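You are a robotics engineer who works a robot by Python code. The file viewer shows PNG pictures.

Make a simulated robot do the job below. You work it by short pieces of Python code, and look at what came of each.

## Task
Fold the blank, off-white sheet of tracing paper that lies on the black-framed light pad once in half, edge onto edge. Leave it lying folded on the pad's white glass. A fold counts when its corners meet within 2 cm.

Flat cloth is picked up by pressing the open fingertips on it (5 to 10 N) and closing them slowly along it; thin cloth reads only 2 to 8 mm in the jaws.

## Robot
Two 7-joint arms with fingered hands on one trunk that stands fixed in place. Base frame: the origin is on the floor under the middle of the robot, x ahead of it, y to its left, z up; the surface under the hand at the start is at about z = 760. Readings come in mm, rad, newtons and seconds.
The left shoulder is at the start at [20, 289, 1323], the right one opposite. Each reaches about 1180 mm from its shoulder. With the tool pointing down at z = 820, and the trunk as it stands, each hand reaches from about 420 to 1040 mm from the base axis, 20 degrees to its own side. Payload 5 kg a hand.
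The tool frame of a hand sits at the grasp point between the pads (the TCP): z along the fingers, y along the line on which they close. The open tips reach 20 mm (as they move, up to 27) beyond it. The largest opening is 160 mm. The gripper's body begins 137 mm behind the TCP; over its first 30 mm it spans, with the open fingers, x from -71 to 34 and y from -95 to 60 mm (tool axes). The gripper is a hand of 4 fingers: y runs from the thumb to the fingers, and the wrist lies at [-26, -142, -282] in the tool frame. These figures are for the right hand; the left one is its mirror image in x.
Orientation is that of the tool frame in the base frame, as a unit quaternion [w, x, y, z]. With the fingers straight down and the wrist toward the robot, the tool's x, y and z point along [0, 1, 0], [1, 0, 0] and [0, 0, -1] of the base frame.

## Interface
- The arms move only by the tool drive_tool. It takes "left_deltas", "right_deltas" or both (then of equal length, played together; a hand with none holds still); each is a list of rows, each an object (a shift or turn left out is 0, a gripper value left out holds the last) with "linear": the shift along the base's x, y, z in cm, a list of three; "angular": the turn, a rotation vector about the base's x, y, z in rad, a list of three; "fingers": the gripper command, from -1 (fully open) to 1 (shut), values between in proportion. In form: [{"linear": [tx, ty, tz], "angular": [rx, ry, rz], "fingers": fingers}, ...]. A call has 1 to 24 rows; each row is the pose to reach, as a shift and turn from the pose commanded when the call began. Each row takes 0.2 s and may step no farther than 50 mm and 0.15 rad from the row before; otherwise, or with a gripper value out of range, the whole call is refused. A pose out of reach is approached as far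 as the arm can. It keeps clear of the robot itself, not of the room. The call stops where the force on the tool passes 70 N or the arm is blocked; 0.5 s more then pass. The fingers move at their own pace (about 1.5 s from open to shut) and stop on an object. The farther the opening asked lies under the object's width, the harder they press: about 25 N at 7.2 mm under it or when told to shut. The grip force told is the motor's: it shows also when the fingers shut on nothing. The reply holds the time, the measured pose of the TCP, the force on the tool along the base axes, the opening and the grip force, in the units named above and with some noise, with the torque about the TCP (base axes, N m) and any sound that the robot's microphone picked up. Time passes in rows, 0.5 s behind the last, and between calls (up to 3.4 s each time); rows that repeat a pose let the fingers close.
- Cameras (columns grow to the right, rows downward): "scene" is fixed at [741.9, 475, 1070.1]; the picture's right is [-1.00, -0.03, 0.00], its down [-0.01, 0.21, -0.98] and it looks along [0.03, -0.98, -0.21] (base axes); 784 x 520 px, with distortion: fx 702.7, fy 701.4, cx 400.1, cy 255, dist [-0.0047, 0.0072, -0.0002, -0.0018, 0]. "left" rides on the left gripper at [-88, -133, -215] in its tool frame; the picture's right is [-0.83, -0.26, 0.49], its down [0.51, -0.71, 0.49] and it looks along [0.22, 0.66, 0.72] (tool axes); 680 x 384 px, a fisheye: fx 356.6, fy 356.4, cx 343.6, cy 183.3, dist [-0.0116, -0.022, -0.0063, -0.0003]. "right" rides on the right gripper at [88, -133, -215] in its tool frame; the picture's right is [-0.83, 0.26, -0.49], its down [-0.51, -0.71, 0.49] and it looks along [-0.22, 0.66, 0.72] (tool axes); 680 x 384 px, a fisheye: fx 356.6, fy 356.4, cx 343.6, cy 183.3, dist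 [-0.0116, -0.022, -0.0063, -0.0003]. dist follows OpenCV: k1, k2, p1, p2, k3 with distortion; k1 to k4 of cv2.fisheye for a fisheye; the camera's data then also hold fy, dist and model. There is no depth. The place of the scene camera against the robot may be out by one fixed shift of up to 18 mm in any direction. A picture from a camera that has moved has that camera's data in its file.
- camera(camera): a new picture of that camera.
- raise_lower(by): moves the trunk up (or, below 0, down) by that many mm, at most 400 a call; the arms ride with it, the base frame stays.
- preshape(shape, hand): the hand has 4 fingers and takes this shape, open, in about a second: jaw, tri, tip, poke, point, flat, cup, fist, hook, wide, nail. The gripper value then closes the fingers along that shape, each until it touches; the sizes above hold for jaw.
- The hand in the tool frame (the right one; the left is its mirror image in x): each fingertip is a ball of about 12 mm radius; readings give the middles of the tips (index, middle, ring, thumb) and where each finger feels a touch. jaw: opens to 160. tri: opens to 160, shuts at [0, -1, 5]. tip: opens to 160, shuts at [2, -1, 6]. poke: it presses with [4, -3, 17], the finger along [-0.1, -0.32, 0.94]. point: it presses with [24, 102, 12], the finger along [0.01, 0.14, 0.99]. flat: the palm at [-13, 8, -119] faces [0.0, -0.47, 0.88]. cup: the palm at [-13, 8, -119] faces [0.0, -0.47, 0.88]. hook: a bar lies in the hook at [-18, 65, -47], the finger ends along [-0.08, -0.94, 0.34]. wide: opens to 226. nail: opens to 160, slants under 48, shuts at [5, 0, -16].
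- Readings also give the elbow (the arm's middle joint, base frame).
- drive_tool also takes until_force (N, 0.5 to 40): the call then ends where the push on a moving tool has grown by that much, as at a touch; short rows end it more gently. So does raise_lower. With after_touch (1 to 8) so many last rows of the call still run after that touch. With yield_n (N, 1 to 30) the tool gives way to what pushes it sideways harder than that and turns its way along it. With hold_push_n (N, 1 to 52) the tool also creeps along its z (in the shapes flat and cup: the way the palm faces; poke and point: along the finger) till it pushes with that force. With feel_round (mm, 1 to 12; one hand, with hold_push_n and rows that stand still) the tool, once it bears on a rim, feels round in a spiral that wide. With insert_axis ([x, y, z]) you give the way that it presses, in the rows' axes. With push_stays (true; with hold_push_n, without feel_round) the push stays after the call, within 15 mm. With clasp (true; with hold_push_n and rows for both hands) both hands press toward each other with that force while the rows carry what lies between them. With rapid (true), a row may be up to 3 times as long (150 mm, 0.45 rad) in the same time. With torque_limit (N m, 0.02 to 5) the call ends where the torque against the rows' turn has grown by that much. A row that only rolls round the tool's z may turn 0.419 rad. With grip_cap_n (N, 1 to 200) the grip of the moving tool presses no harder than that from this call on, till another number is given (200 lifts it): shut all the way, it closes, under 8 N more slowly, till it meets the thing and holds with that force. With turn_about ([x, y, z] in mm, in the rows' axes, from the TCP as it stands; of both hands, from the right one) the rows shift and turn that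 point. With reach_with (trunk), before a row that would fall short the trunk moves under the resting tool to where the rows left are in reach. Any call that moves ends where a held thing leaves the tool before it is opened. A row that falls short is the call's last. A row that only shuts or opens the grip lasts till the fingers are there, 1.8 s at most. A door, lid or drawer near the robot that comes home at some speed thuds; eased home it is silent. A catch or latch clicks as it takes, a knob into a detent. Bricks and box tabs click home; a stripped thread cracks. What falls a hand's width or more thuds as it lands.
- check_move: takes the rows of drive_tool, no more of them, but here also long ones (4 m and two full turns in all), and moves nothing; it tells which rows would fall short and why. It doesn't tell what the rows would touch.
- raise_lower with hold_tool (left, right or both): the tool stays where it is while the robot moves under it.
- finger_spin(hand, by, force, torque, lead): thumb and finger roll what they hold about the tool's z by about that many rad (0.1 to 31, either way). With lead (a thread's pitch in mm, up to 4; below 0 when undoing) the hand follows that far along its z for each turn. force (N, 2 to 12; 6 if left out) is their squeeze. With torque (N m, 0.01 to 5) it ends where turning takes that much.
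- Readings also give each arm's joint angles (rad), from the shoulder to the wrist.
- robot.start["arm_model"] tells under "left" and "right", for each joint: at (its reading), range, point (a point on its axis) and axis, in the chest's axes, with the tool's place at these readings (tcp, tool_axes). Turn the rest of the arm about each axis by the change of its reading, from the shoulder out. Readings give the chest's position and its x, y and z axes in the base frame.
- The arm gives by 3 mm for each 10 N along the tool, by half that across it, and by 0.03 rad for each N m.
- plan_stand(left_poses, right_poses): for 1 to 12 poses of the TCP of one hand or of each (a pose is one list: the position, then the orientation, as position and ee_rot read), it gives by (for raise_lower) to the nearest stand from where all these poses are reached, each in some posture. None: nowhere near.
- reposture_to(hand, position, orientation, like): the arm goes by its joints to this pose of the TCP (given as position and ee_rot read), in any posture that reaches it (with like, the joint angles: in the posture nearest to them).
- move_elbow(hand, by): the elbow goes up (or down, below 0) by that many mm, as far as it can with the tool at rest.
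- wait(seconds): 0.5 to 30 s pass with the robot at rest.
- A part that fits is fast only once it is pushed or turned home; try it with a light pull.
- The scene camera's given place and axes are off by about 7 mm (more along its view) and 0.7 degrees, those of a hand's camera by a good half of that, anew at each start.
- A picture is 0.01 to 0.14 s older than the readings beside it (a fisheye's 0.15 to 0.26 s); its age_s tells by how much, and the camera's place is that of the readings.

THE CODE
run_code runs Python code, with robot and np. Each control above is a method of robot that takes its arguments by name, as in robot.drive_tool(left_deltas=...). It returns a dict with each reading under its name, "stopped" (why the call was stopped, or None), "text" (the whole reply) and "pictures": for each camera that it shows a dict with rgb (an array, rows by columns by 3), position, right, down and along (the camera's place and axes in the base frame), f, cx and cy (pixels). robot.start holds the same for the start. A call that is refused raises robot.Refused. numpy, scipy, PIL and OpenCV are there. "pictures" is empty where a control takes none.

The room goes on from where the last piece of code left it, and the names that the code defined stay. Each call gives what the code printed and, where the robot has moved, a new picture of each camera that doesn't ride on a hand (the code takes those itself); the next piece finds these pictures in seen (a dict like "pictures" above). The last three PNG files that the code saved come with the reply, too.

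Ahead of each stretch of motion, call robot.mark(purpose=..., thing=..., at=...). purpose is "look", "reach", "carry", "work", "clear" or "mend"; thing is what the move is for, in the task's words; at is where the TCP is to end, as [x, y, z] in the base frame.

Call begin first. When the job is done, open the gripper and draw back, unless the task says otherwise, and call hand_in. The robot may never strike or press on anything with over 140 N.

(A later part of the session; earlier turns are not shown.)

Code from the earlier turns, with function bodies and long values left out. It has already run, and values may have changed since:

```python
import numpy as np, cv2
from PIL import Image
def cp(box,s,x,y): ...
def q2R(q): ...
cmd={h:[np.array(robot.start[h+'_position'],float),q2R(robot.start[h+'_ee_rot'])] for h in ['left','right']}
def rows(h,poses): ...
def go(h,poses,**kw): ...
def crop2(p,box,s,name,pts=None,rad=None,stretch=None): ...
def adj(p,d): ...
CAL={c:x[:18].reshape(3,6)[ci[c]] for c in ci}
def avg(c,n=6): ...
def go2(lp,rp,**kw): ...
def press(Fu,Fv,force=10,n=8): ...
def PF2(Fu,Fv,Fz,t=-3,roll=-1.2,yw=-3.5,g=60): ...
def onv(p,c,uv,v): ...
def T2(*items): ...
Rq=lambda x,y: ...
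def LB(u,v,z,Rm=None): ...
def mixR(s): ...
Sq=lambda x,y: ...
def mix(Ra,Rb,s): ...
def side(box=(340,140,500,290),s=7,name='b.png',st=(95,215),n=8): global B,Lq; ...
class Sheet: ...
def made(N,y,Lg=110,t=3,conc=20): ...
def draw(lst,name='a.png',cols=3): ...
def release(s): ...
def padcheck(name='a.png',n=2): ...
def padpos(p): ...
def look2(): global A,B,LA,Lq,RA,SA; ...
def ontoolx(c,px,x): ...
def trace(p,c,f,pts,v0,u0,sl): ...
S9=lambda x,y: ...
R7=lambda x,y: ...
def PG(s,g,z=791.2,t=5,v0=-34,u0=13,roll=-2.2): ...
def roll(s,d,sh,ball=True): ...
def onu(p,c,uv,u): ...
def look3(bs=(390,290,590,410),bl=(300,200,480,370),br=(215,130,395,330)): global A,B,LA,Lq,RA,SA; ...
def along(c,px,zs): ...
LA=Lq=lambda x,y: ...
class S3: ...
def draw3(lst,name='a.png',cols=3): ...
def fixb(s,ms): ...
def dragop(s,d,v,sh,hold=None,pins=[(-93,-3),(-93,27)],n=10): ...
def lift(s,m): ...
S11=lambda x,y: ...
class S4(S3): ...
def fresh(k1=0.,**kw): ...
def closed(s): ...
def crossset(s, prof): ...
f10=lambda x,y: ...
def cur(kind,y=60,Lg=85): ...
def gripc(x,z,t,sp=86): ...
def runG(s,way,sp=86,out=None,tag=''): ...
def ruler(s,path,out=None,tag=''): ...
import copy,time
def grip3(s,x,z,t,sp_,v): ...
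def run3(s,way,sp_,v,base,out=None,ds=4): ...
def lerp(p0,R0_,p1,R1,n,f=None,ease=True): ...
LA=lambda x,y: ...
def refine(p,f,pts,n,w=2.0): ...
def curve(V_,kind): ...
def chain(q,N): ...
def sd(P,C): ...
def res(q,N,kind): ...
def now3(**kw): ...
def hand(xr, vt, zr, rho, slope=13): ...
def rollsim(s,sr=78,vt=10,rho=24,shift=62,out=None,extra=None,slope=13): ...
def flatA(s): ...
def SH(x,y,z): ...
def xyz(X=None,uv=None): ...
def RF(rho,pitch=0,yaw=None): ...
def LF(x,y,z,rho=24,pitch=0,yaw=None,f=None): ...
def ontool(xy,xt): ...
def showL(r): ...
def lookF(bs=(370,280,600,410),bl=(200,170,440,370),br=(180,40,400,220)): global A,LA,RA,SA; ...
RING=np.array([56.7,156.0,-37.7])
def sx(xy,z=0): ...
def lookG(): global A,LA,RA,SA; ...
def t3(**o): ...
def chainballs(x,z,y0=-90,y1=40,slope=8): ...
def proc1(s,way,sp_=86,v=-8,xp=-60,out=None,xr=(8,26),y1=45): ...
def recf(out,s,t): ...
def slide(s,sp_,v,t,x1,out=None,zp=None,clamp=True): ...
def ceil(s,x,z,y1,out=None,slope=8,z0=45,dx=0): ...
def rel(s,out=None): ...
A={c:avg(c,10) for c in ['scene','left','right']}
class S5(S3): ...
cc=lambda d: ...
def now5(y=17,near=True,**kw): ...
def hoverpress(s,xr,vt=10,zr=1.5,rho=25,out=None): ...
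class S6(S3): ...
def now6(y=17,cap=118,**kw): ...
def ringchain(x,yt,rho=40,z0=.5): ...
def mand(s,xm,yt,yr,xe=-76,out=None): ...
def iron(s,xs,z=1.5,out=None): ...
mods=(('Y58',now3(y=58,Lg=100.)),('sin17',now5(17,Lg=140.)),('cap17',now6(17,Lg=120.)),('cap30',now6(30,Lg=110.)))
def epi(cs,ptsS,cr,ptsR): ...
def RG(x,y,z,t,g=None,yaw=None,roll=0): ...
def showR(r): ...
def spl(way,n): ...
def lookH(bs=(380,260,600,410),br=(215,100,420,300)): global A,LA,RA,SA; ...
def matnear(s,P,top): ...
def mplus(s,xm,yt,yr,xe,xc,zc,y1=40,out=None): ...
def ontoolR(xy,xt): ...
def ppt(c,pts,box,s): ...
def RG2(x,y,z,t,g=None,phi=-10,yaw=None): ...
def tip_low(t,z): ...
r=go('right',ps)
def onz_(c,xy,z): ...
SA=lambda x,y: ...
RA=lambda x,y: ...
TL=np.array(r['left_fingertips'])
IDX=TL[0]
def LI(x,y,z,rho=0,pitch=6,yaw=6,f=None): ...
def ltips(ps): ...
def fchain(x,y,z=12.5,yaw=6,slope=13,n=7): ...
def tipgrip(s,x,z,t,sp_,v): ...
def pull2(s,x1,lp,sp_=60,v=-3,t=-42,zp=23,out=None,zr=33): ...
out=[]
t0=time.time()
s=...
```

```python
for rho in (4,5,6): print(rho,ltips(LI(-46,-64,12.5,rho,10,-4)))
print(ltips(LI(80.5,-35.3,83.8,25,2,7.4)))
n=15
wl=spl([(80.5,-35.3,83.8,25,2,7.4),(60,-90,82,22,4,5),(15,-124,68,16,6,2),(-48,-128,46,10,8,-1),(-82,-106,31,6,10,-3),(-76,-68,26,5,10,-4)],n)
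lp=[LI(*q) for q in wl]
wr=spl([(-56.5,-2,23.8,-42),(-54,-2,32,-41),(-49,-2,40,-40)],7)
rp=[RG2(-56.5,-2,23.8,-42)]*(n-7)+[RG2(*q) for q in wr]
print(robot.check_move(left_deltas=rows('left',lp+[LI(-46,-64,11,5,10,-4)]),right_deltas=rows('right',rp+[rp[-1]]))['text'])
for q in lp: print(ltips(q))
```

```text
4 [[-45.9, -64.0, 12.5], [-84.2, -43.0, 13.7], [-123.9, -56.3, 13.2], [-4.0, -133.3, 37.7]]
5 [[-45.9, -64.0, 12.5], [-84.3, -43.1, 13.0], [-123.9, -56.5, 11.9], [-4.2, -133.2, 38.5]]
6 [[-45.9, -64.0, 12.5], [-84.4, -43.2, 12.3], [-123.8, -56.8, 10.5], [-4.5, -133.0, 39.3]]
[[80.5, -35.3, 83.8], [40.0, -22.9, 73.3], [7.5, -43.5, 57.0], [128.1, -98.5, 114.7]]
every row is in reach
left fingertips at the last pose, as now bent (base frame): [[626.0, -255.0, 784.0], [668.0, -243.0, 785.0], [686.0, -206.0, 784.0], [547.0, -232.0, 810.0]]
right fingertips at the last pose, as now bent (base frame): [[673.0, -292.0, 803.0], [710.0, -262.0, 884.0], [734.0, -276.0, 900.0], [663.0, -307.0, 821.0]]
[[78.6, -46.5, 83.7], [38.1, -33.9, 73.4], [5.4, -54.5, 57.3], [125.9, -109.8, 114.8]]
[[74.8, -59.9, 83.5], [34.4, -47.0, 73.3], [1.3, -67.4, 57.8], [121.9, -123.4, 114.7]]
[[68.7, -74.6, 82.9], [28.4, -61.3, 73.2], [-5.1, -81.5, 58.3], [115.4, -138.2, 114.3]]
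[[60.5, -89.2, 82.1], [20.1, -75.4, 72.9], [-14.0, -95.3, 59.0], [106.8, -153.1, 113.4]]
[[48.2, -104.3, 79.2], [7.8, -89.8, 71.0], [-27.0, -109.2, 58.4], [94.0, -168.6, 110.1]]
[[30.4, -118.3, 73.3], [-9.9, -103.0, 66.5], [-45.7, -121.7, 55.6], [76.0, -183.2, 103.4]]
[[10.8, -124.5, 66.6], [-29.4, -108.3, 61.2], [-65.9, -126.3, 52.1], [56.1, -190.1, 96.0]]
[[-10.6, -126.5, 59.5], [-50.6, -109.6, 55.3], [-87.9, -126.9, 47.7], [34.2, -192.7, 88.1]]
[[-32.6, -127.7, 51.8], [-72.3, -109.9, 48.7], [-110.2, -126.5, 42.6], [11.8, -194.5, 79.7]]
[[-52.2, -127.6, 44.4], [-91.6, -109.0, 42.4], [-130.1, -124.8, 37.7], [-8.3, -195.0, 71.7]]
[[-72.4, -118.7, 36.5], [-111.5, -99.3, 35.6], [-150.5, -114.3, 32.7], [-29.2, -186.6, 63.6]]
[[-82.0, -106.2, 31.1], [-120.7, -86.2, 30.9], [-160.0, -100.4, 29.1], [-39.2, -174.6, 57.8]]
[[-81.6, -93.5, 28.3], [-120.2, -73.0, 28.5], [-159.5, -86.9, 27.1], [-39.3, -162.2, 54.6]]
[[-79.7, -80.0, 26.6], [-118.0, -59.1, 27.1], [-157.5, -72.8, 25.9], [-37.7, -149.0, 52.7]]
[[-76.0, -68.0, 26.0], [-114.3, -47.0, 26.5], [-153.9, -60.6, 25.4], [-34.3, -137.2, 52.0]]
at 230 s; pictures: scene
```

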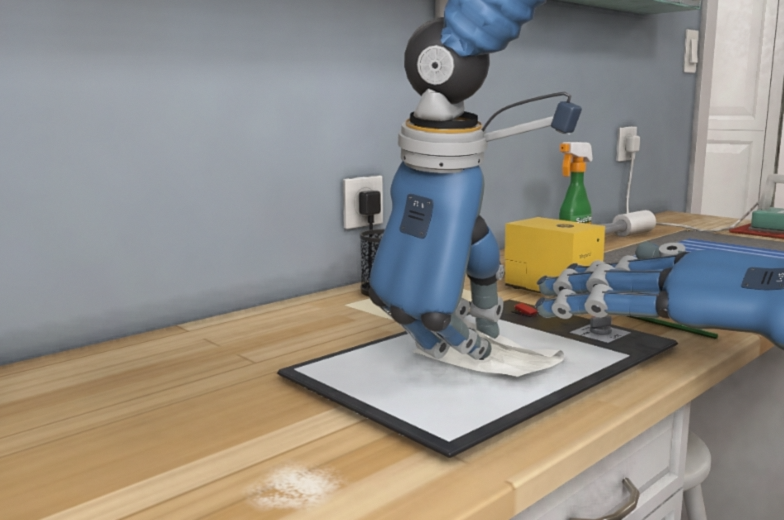

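```python
for rho in (3,3.5,4): print(rho,ltips(LI(-46,-64,12.5,rho,14,-4)))
wl=spl([(80.5,-35.3,83.8,25,2,7.4),(60,-92,82,22,5,5),(15,-128,68,15,8,2),(-48,-132,46,9,11,-1),(-82,-108,31,4.5,13.5,-3),(-76,-68,26,3.5,14,-4)],n)
lp=[LI(*q) for q in wl]
rp=[RG2(-56.5,-2,23.8,-42)]*4+[RG2(*q) for q in wr]; rp+=[rp[-1]]*4
robot.mark(purpose='reach',thing='lower half of the tracing paper',at=[float(v) for v in lp[-1][0]])
r=go2(lp,rp); showL(r); showR(r)
lookH(br=(190,100,420,330))
im=Image.fromarray(A['left']['rgb']); im.resize((im.width*2,im.height*2),Image.BICUBIC).save('b.png')
```

```text
3 [[-45.9, -64.0, 12.5], [-84.1, -42.8, 13.0], [-123.8, -55.9, 14.2], [-3.7, -131.6, 41.6]]
3.5 [[-45.9, -64.0, 12.5], [-84.2, -42.8, 12.6], [-123.8, -56.1, 13.6], [-3.8, -131.5, 42.0]]
4 [[-45.9, -64.0, 12.5], [-84.2, -42.9, 12.3], [-123.9, -56.3, 12.9], [-3.9, -131.4, 42.4]]
t 234.1 stopped None uvz [ -22.8 -199.1  729. ] F [-0.8, -0.2, -0.1] T [0.01, 0.0, -0.05] gap 0.2 grip 0.0
 tips tool [[-20.0, 148.3, -33.3], [18.7, 168.3, -30.8], [57.8, 155.0, -37.5], [-65.9, 90.6, -75.4]]
 tips uvz [[-0.4, -64.7, 799.4], [-38.1, -42.7, 799.3], [-78.0, -55.2, 799.9], [40.1, -133.3, 828.8]]
t 234.1 stopped None uvz [ 26.1   1.6 817.1] F [-0.4, 0.3, -0.1] T [0.04, -0.03, -0.04] gap 0.0 grip 5.4
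 tips tool [[4.2, 10.0, 8.4], [-14.6, -3.7, -88.6], [-44.6, -7.2, -101.2], [-1.1, -13.7, 5.3]]
 tips uvz [[24.2, -1.0, 803.8], [-29.2, 1.9, 887.9], [-37.3, 29.5, 903.6], [39.8, 3.3, 822.1]]
 L tips xyz (index,middle,ring,thumb) [[-77.0, -69.0, 26.8], [-115.3, -47.9, 26.7], [-154.8, -61.4, 27.3], [-34.9, -136.6, 56.2]] F [-0.8, -0.2, -0.1]
 R pinch [-48.7  -1.1  40.4] tips [[-54.0, -4.7, 31.2], [-107.5, -3.1, 115.3], [-116.2, 24.3, 131.0], [-38.5, -0.0, 49.5]] F uvz 0.1 -0.5 -0.1
at 235 s; pictures: scene, a.png, c.png, b.png
```

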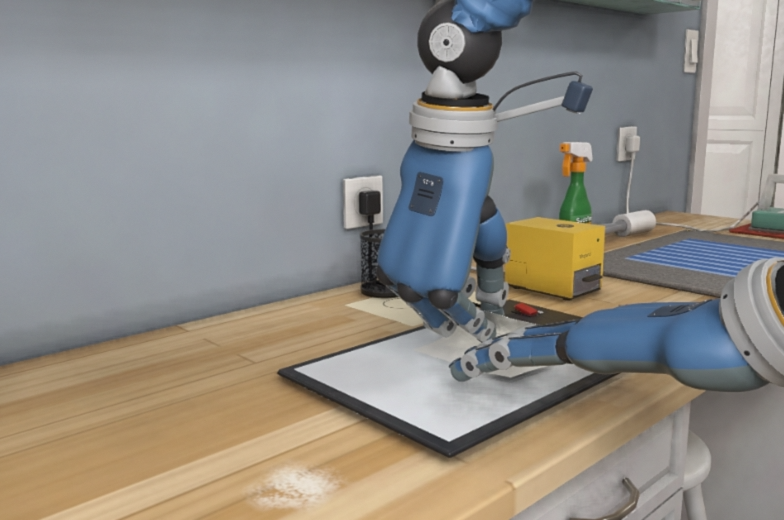

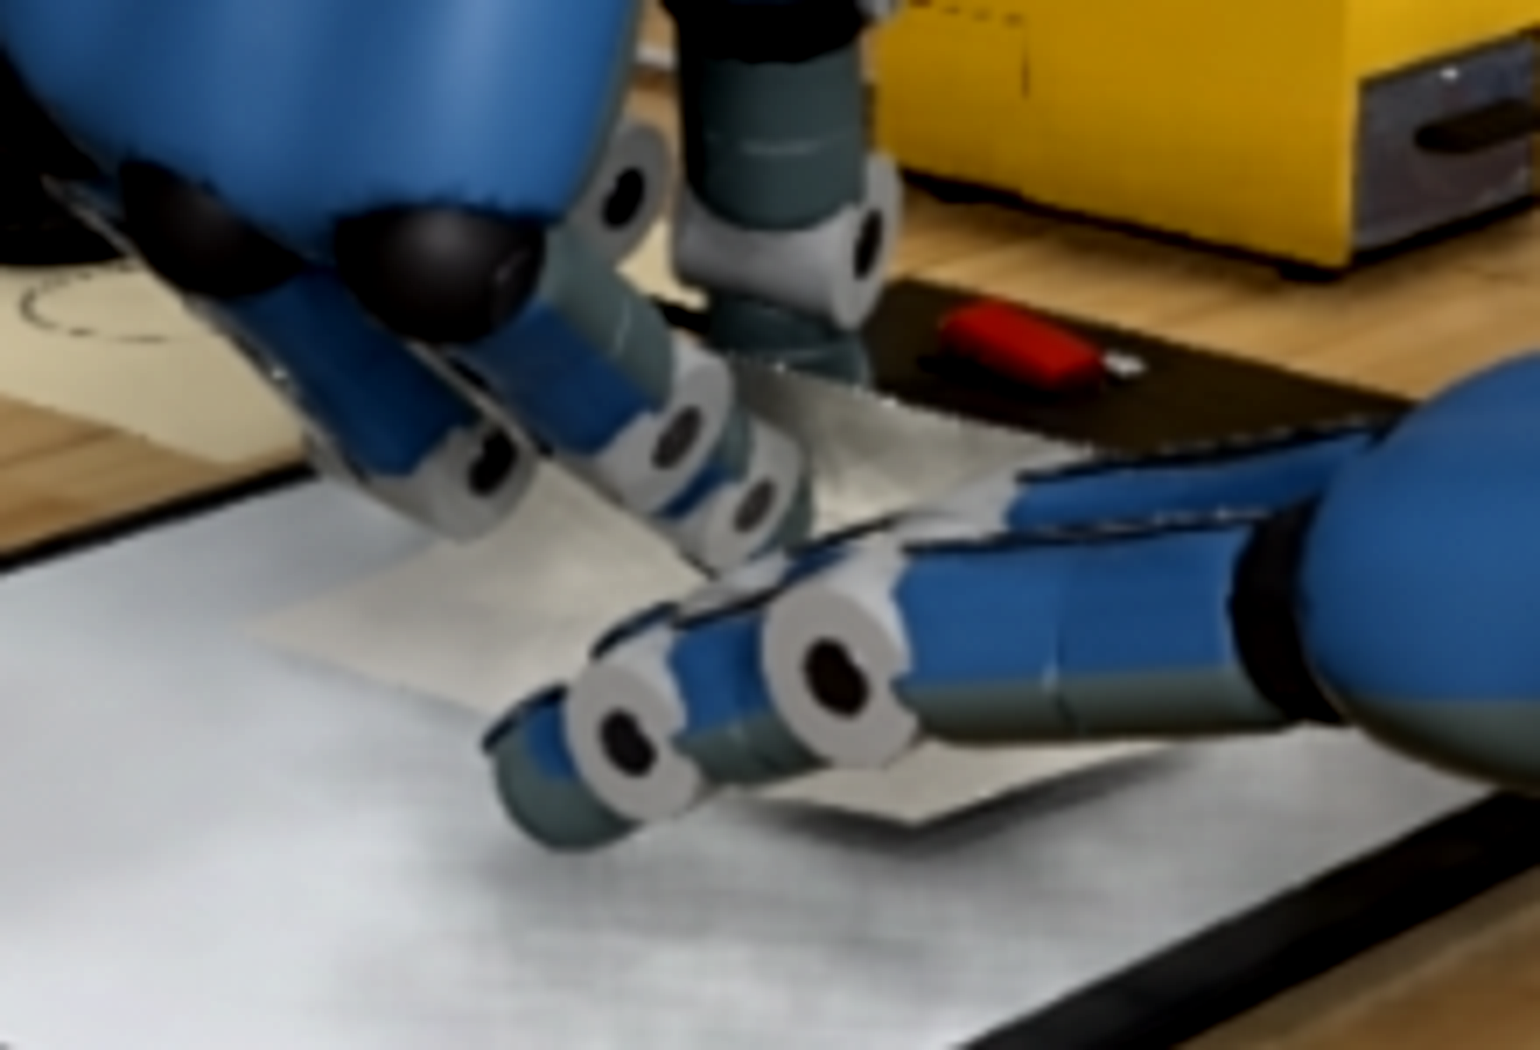

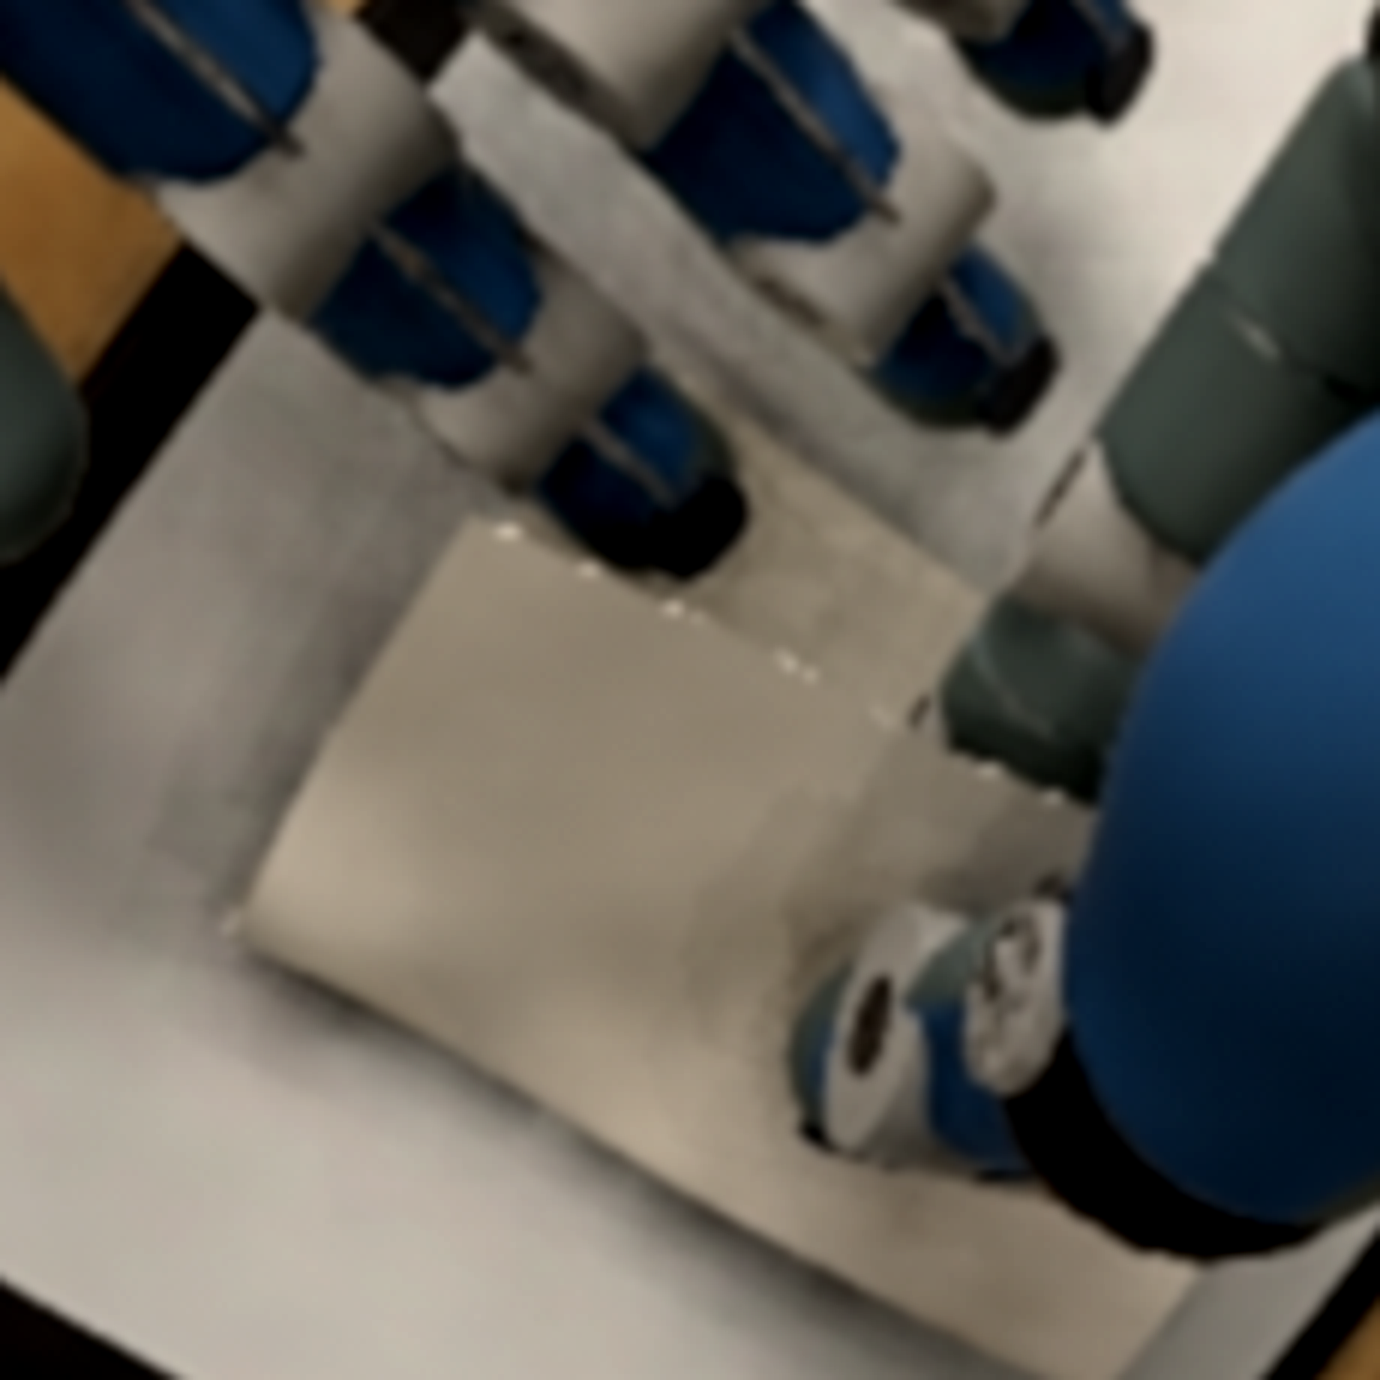

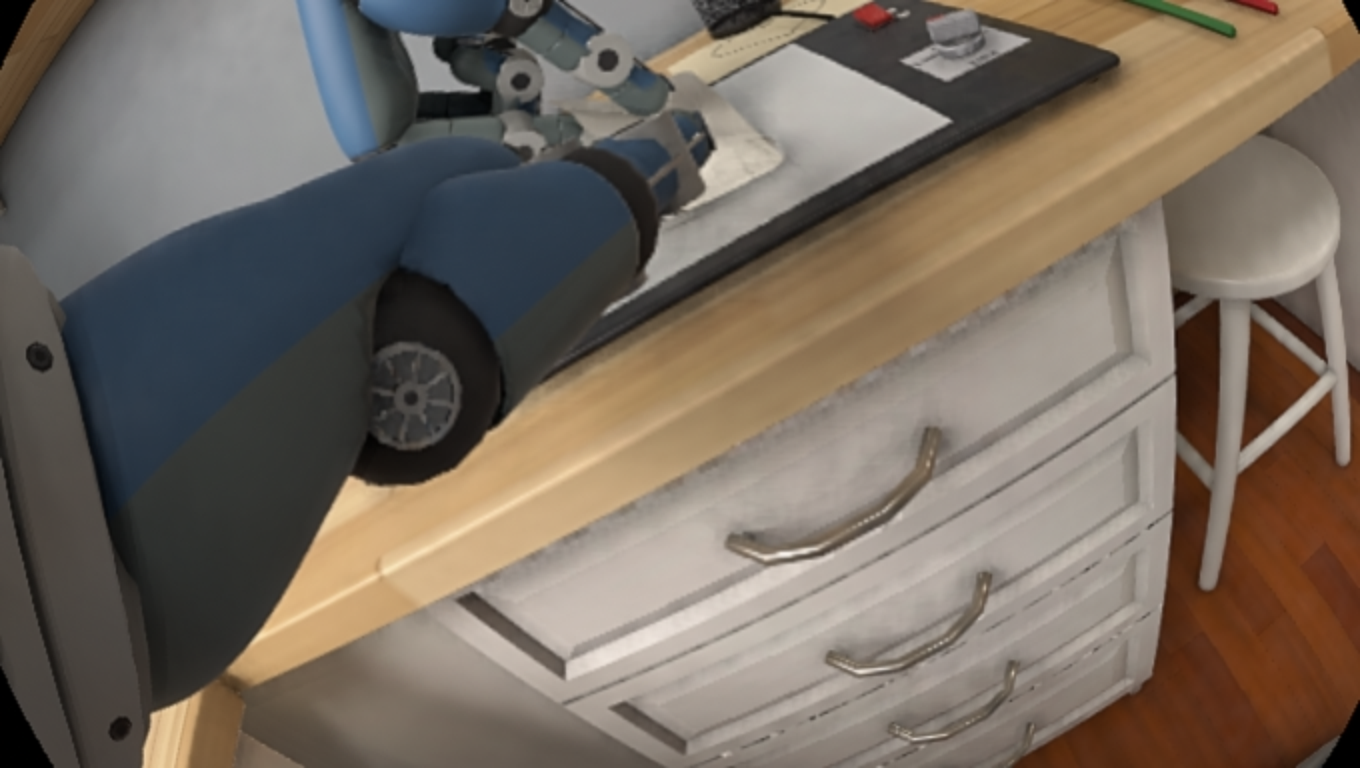

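```python
print([onz_('right',q,2).tolist() for q in [(720,410),(800,468),(900,535),(970,585)]])
print(sx((915,823),6),sx((915,823),9),sx((245,630),1))
epi('scene',[(245,630),(400,687),(480,712),(750,795),(915,823)],'right',[(720,410),(800,468),(900,535),(970,585)])
epi('scene',[(740,362),(850,390),(950,415),(1090,447)],'right',[(470,522),(590,570),(680,608),(790,662),(885,718),(990,770)])
LA=lambda x,y:(x/2-.25,y/2-.25)
print('apex near',t3(left=(783,160),right=(228,928)))
```

```text
[[-89.4, -55.8, 2.0], [-89.8, -41.8, 2.0], [-90.9, -24.1, 2.0], [-91.4, -11.1, 2.0]]
[-88.3 -70.3   6. ] [-94.1 -74.8   9. ] [-94.   70.5   1. ]
(720, 410) [[-89.4, -56.3, 3.8]]
(800, 468) [[-89.8, -41.7, 2.1]]
(900, 535) [[-90.9, -23.8, 1.1]]
(970, 585) [[-91.5, -10.6, 1.0]]
(470, 522) []
(590, 570) [[-64.4, -71.4, 62.6]]
(680, 608) [[-66.8, -61.1, 63.1]]
(790, 662) [[-69.2, -47.5, 63.7]]
(885, 718) [[-70.3, -34.6, 63.9]]
(990, 770) [[-72.5, -20.7, 64.5]]
apex near (array([  8.5, -68.4,   0.8]), [0.6, 0.6])
at 235 s; pictures: none, as the robot has not moved
```

```python
wl=spl([(-76,-68,26,3.5,14,-4),(-56,-63,23,3.5,14,-2),(-44,-60.7,17,3.5,14,0),(-42,-60.5,12.5,3.5,14,0),(-42,-60.5,10,3.5,14,0)],8)
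lp=[LI(*q) for q in wl]; lp+=[lp[-1]]*3
print(ltips(lp[-1]))
r=go('left',lp); showL(r)
def lookI(bs=(380,260,600,410),bl=(250,0,450,140),br=(190,100,420,330)):
    global A,SA,LA,RA
    A={c:avg(c,8) for c in ['scene','left','right']}
    crop2(A['scene'],bs,7,'a.png',stretch=(50,240)); SA=lambda x,y:cp(bs,7,x,y)
    crop2(A['left'],bl,7,'b.png',stretch=(40,235)); LA=lambda x,y:cp(bl,7,x,y)
    crop2(A['right'],br,6,'c.png',stretch=(30,225)); RA=lambda x,y:cp(br,6,x,y)
lookI()
```

```text
[[-42.0, -60.5, 10.0], [-81.5, -42.0, 10.1], [-120.1, -58.1, 11.1], [4.8, -124.9, 39.5]]
t 237.6 stopped None uvz [  19.5 -195.2  711.6] F [1.2, 0.5, 0.3] T [-0.07, -0.04, -0.01] gap 153.7 grip 0.1
 tips tool [[-21.6, 154.0, -41.4], [18.8, 170.2, -31.5], [57.8, 155.0, -37.5], [-65.9, 90.6, -75.4]]
 tips uvz [[34.2, -56.6, 792.1], [-6.0, -38.9, 784.1], [-44.9, -55.6, 783.4], [78.1, -126.0, 811.7]]
  | left_mean force: [0.26, -0.33, 1.08]
  | right_mean force: [0.07, 0.08, 0.02]
 L tips xyz (index,middle,ring,thumb) [[-42.6, -60.1, 19.5], [-83.3, -43.3, 11.5], [-121.7, -61.0, 10.8], [2.9, -128.4, 39.1]] F [0.26, -0.33, 1.08]
at 238 s; pictures: scene, a.png, b.png, c.png
```

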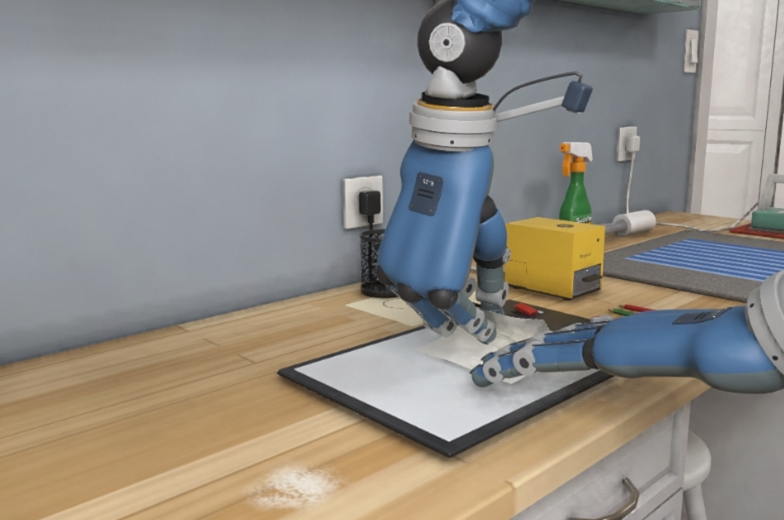

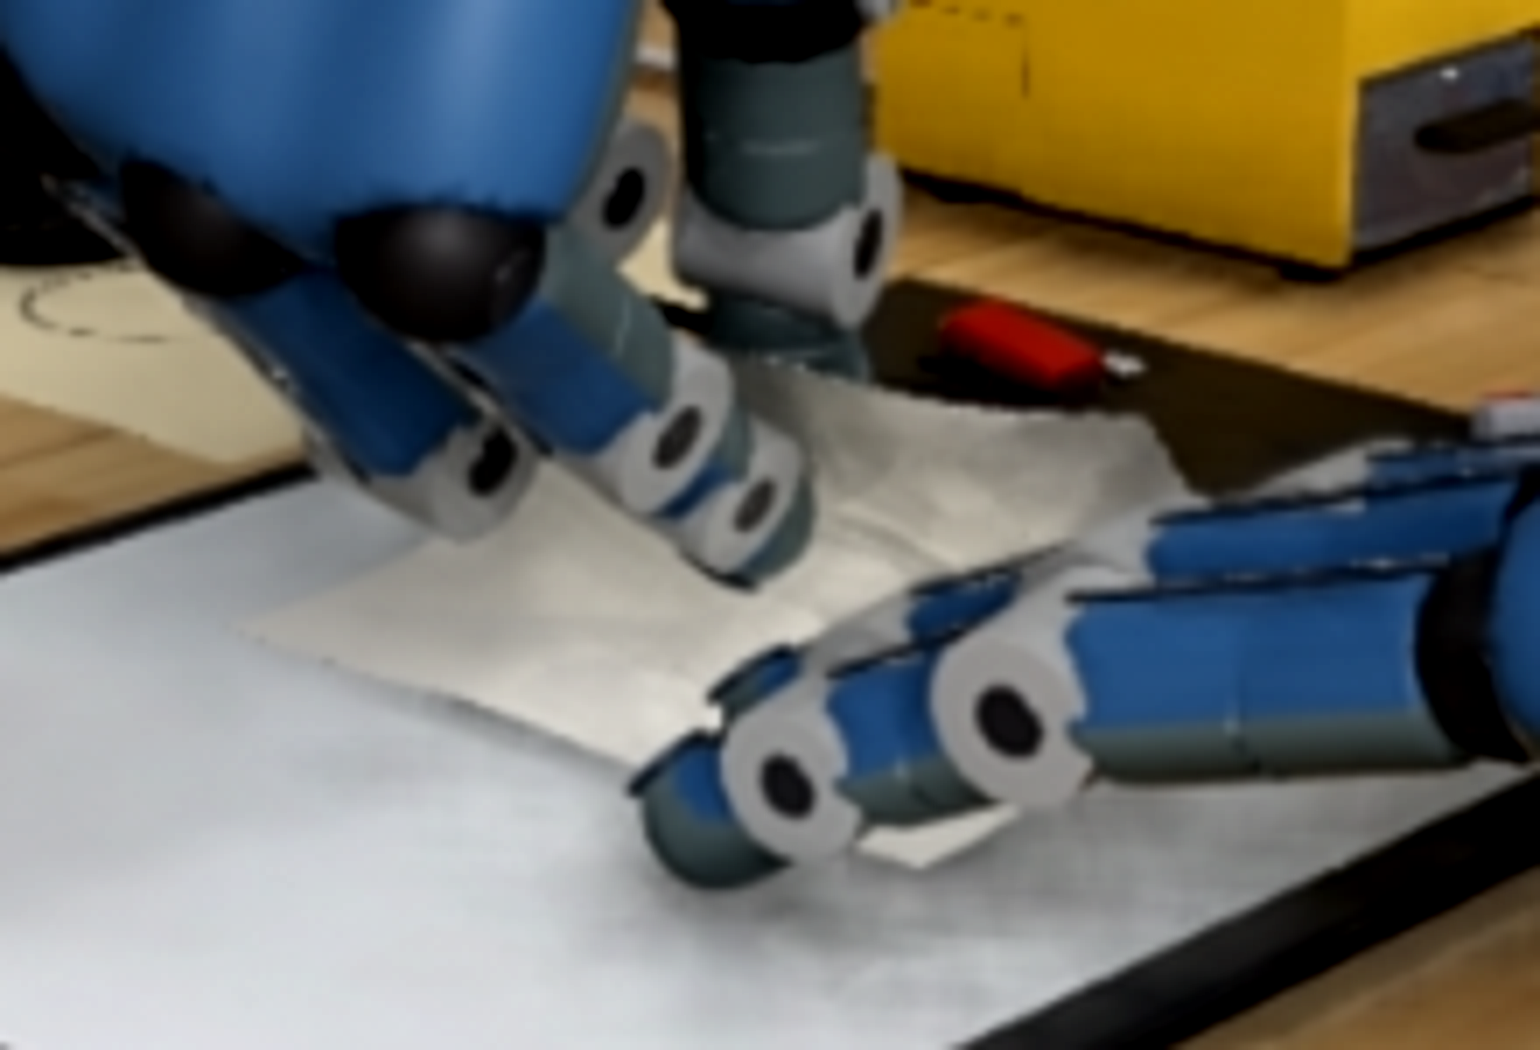

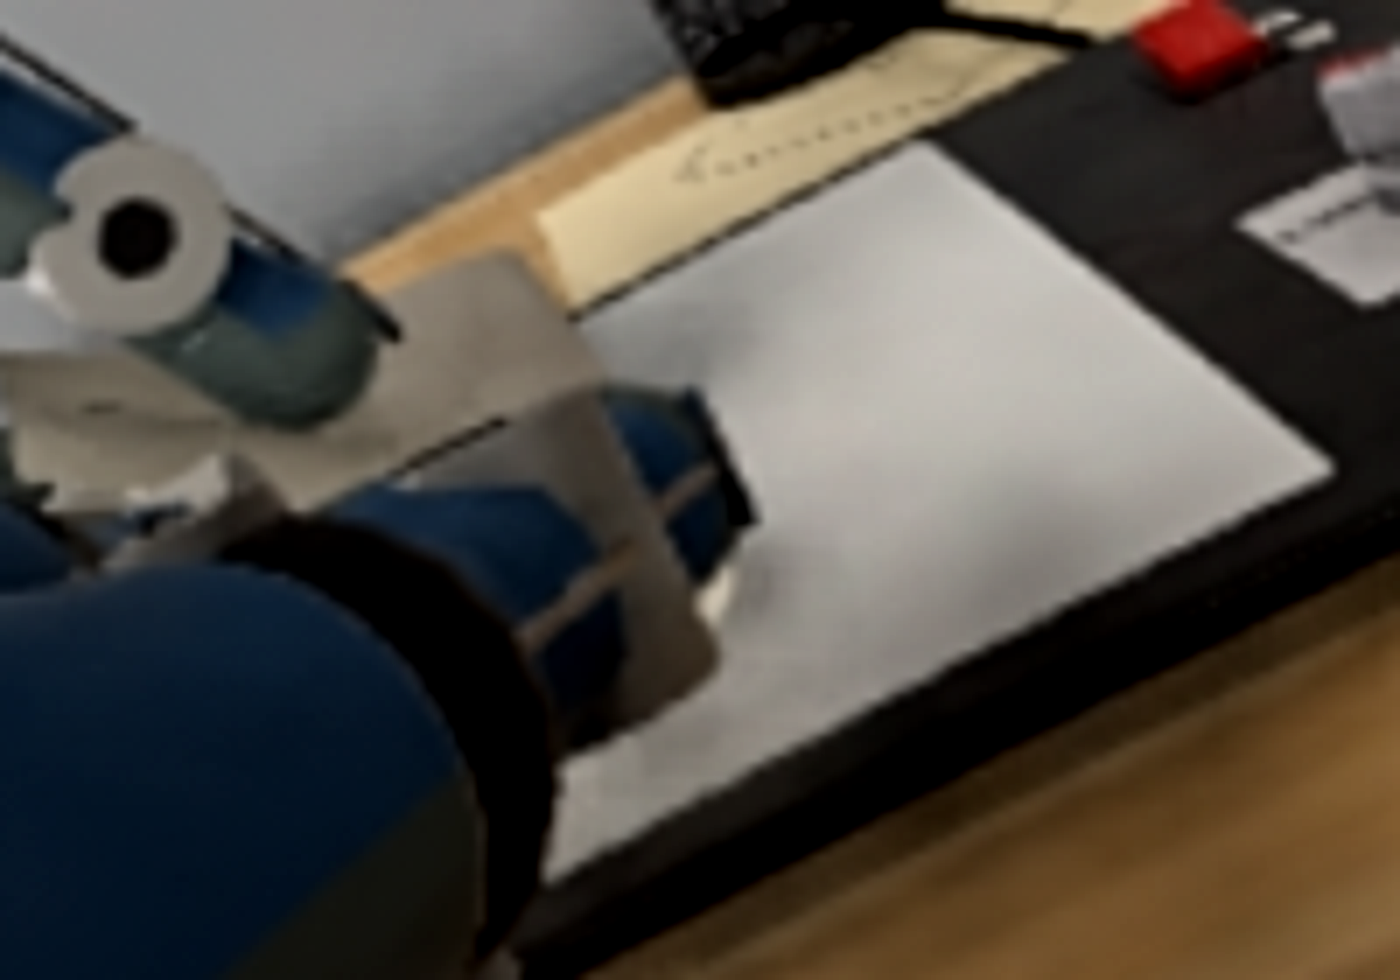

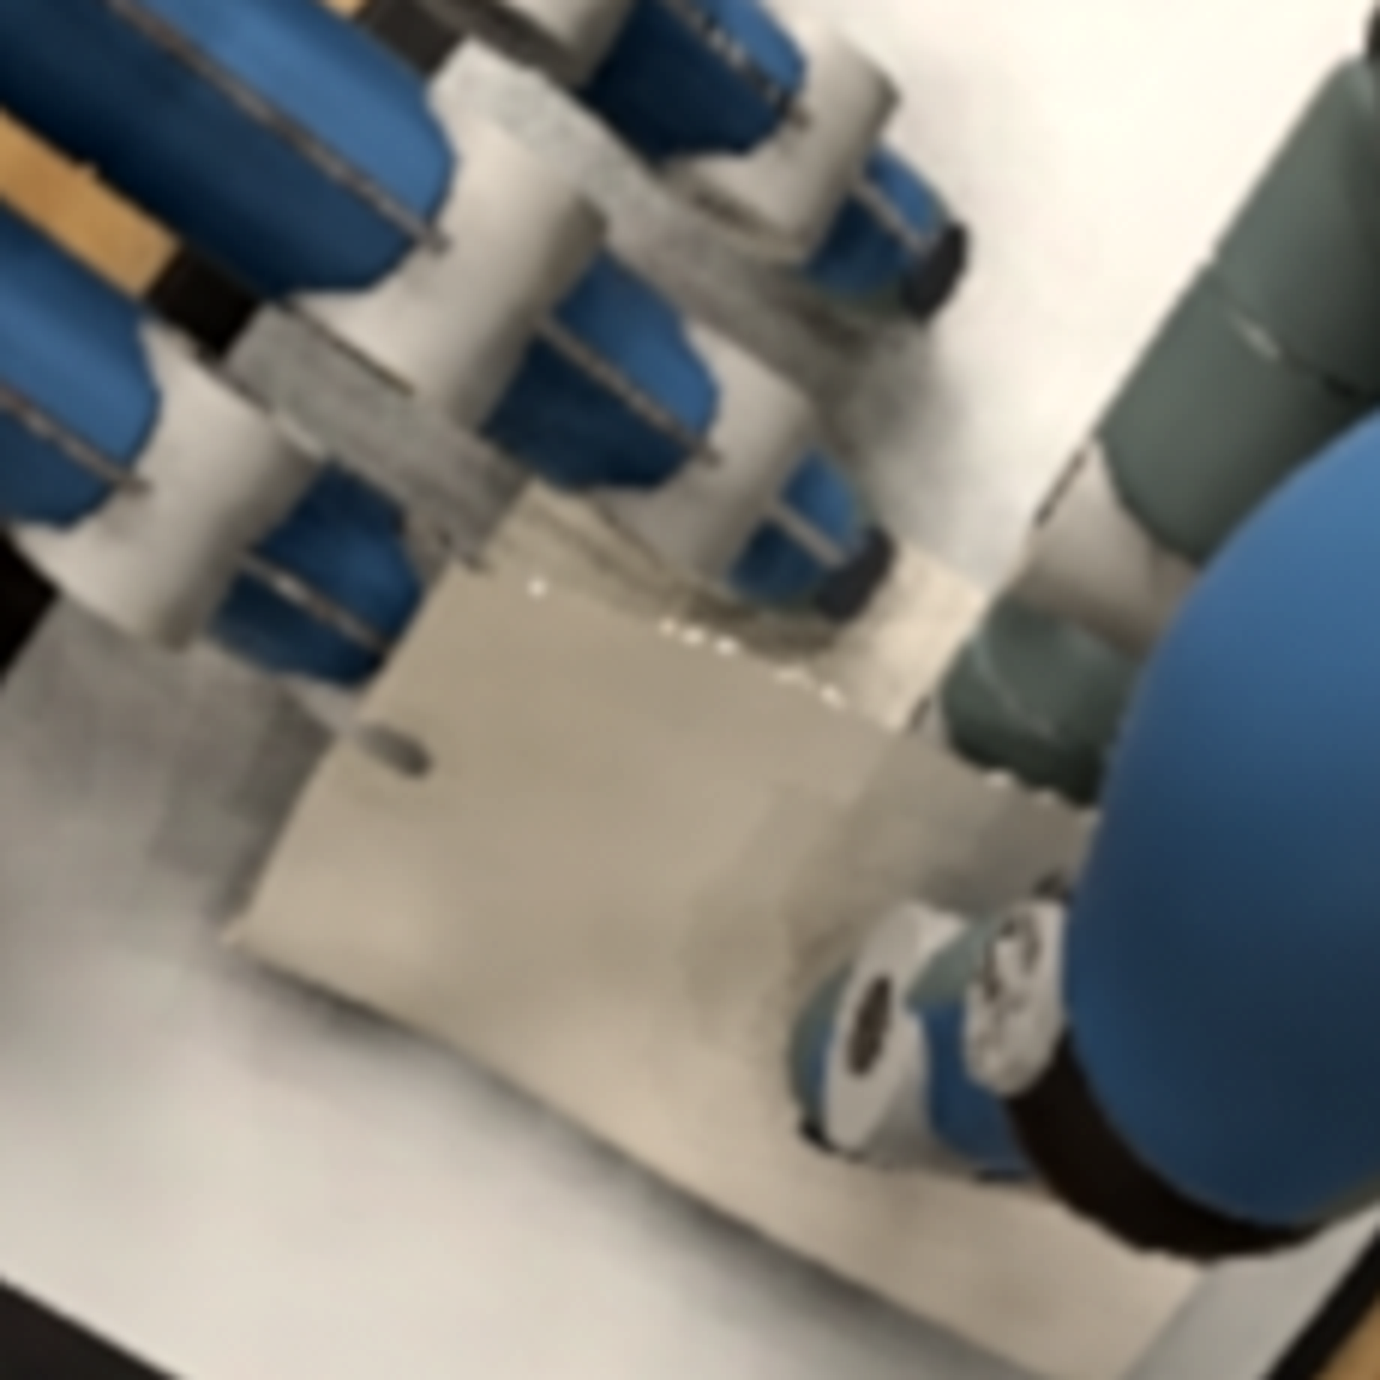

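```python
print(r['text'])
p=np.array(r['left_position']); Rm=q2R(r['left_ee_rot']); T=p+Rm.apply(np.array(r['left_fingertips']))
crop2(adj(A['right'],CAL['right']),(190,140,330,280),9,'c.png',pts=list(T[:3]),rad=12,stretch=(30,225))
crop2(adj(A['scene'],CAL['scene']),(460,295,600,395),11,'a.png',pts=list(T[:3]),rad=12,stretch=(30,235))
crop2(adj(A['left'],CAL['left']),(230,20,380,120),10,'b.png',pts=list(T[:3]),rad=12,stretch=(20,205))
```

```text
t: 237.6
left_position: [538.7, -152.8, 711.6]
left_ee_rot: [0.131, 0.912, 0.389, 0.02]
left_wrist_force: [1.2, 0.5, 0.3]
left_mean force: [0.26, -0.33, 1.08]
left_ft_torque: [-0.07, -0.04, -0.01]
left_finger_gap: 153.7
left_gripper_force: 0.1
left_shape: flat
left_fingertips: [[-21.6, 154.0, -41.4], [18.8, 170.2, -31.5], [57.8, 155.0, -37.5], [-65.9, 90.6, -75.4]]
left_joint angles: [1.204, 0.288, 1.08, 1.808, -0.051, 0.805, -1.484]
left_elbow: [419.4, 386.0, 1154.6]
right_position: [673.2, -296.8, 817.0]
right_ee_rot: [-0.06, 0.34, 0.872, -0.348]
right_wrist_force: [0.0, 0.8, -0.3]
right_mean force: [0.07, 0.08, 0.02]
right_ft_torque: [0.05, 0.0, -0.01]
right_finger_gap: 0.0
right_gripper_force: 4.4
right_shape: tip
right_fingertips: [[4.2, 10.0, 8.4], [-14.6, -3.7, -88.6], [-44.6, -7.2, -101.2], [-1.1, -13.7, 5.3]]
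right_joint angles: [1.946, -0.405, -0.372, 1.464, -2.452, 0.552, 1.922]
right_elbow: [419.7, -124.0, 1443.5]
left joints allow a turn about the tool's z of: [2.618, -2.967]
trunk travel left (down, up): [-324.0, 366.0]
chest position: [36.6, -0.6, 1324.5]
chest axes: [[0.9996, 0.0, -0.0273], [0.0, 1.0, 0.0003], [0.0273, -0.0003, 0.9996]]
at 238 s; pictures: c.png, a.png, b.png
```

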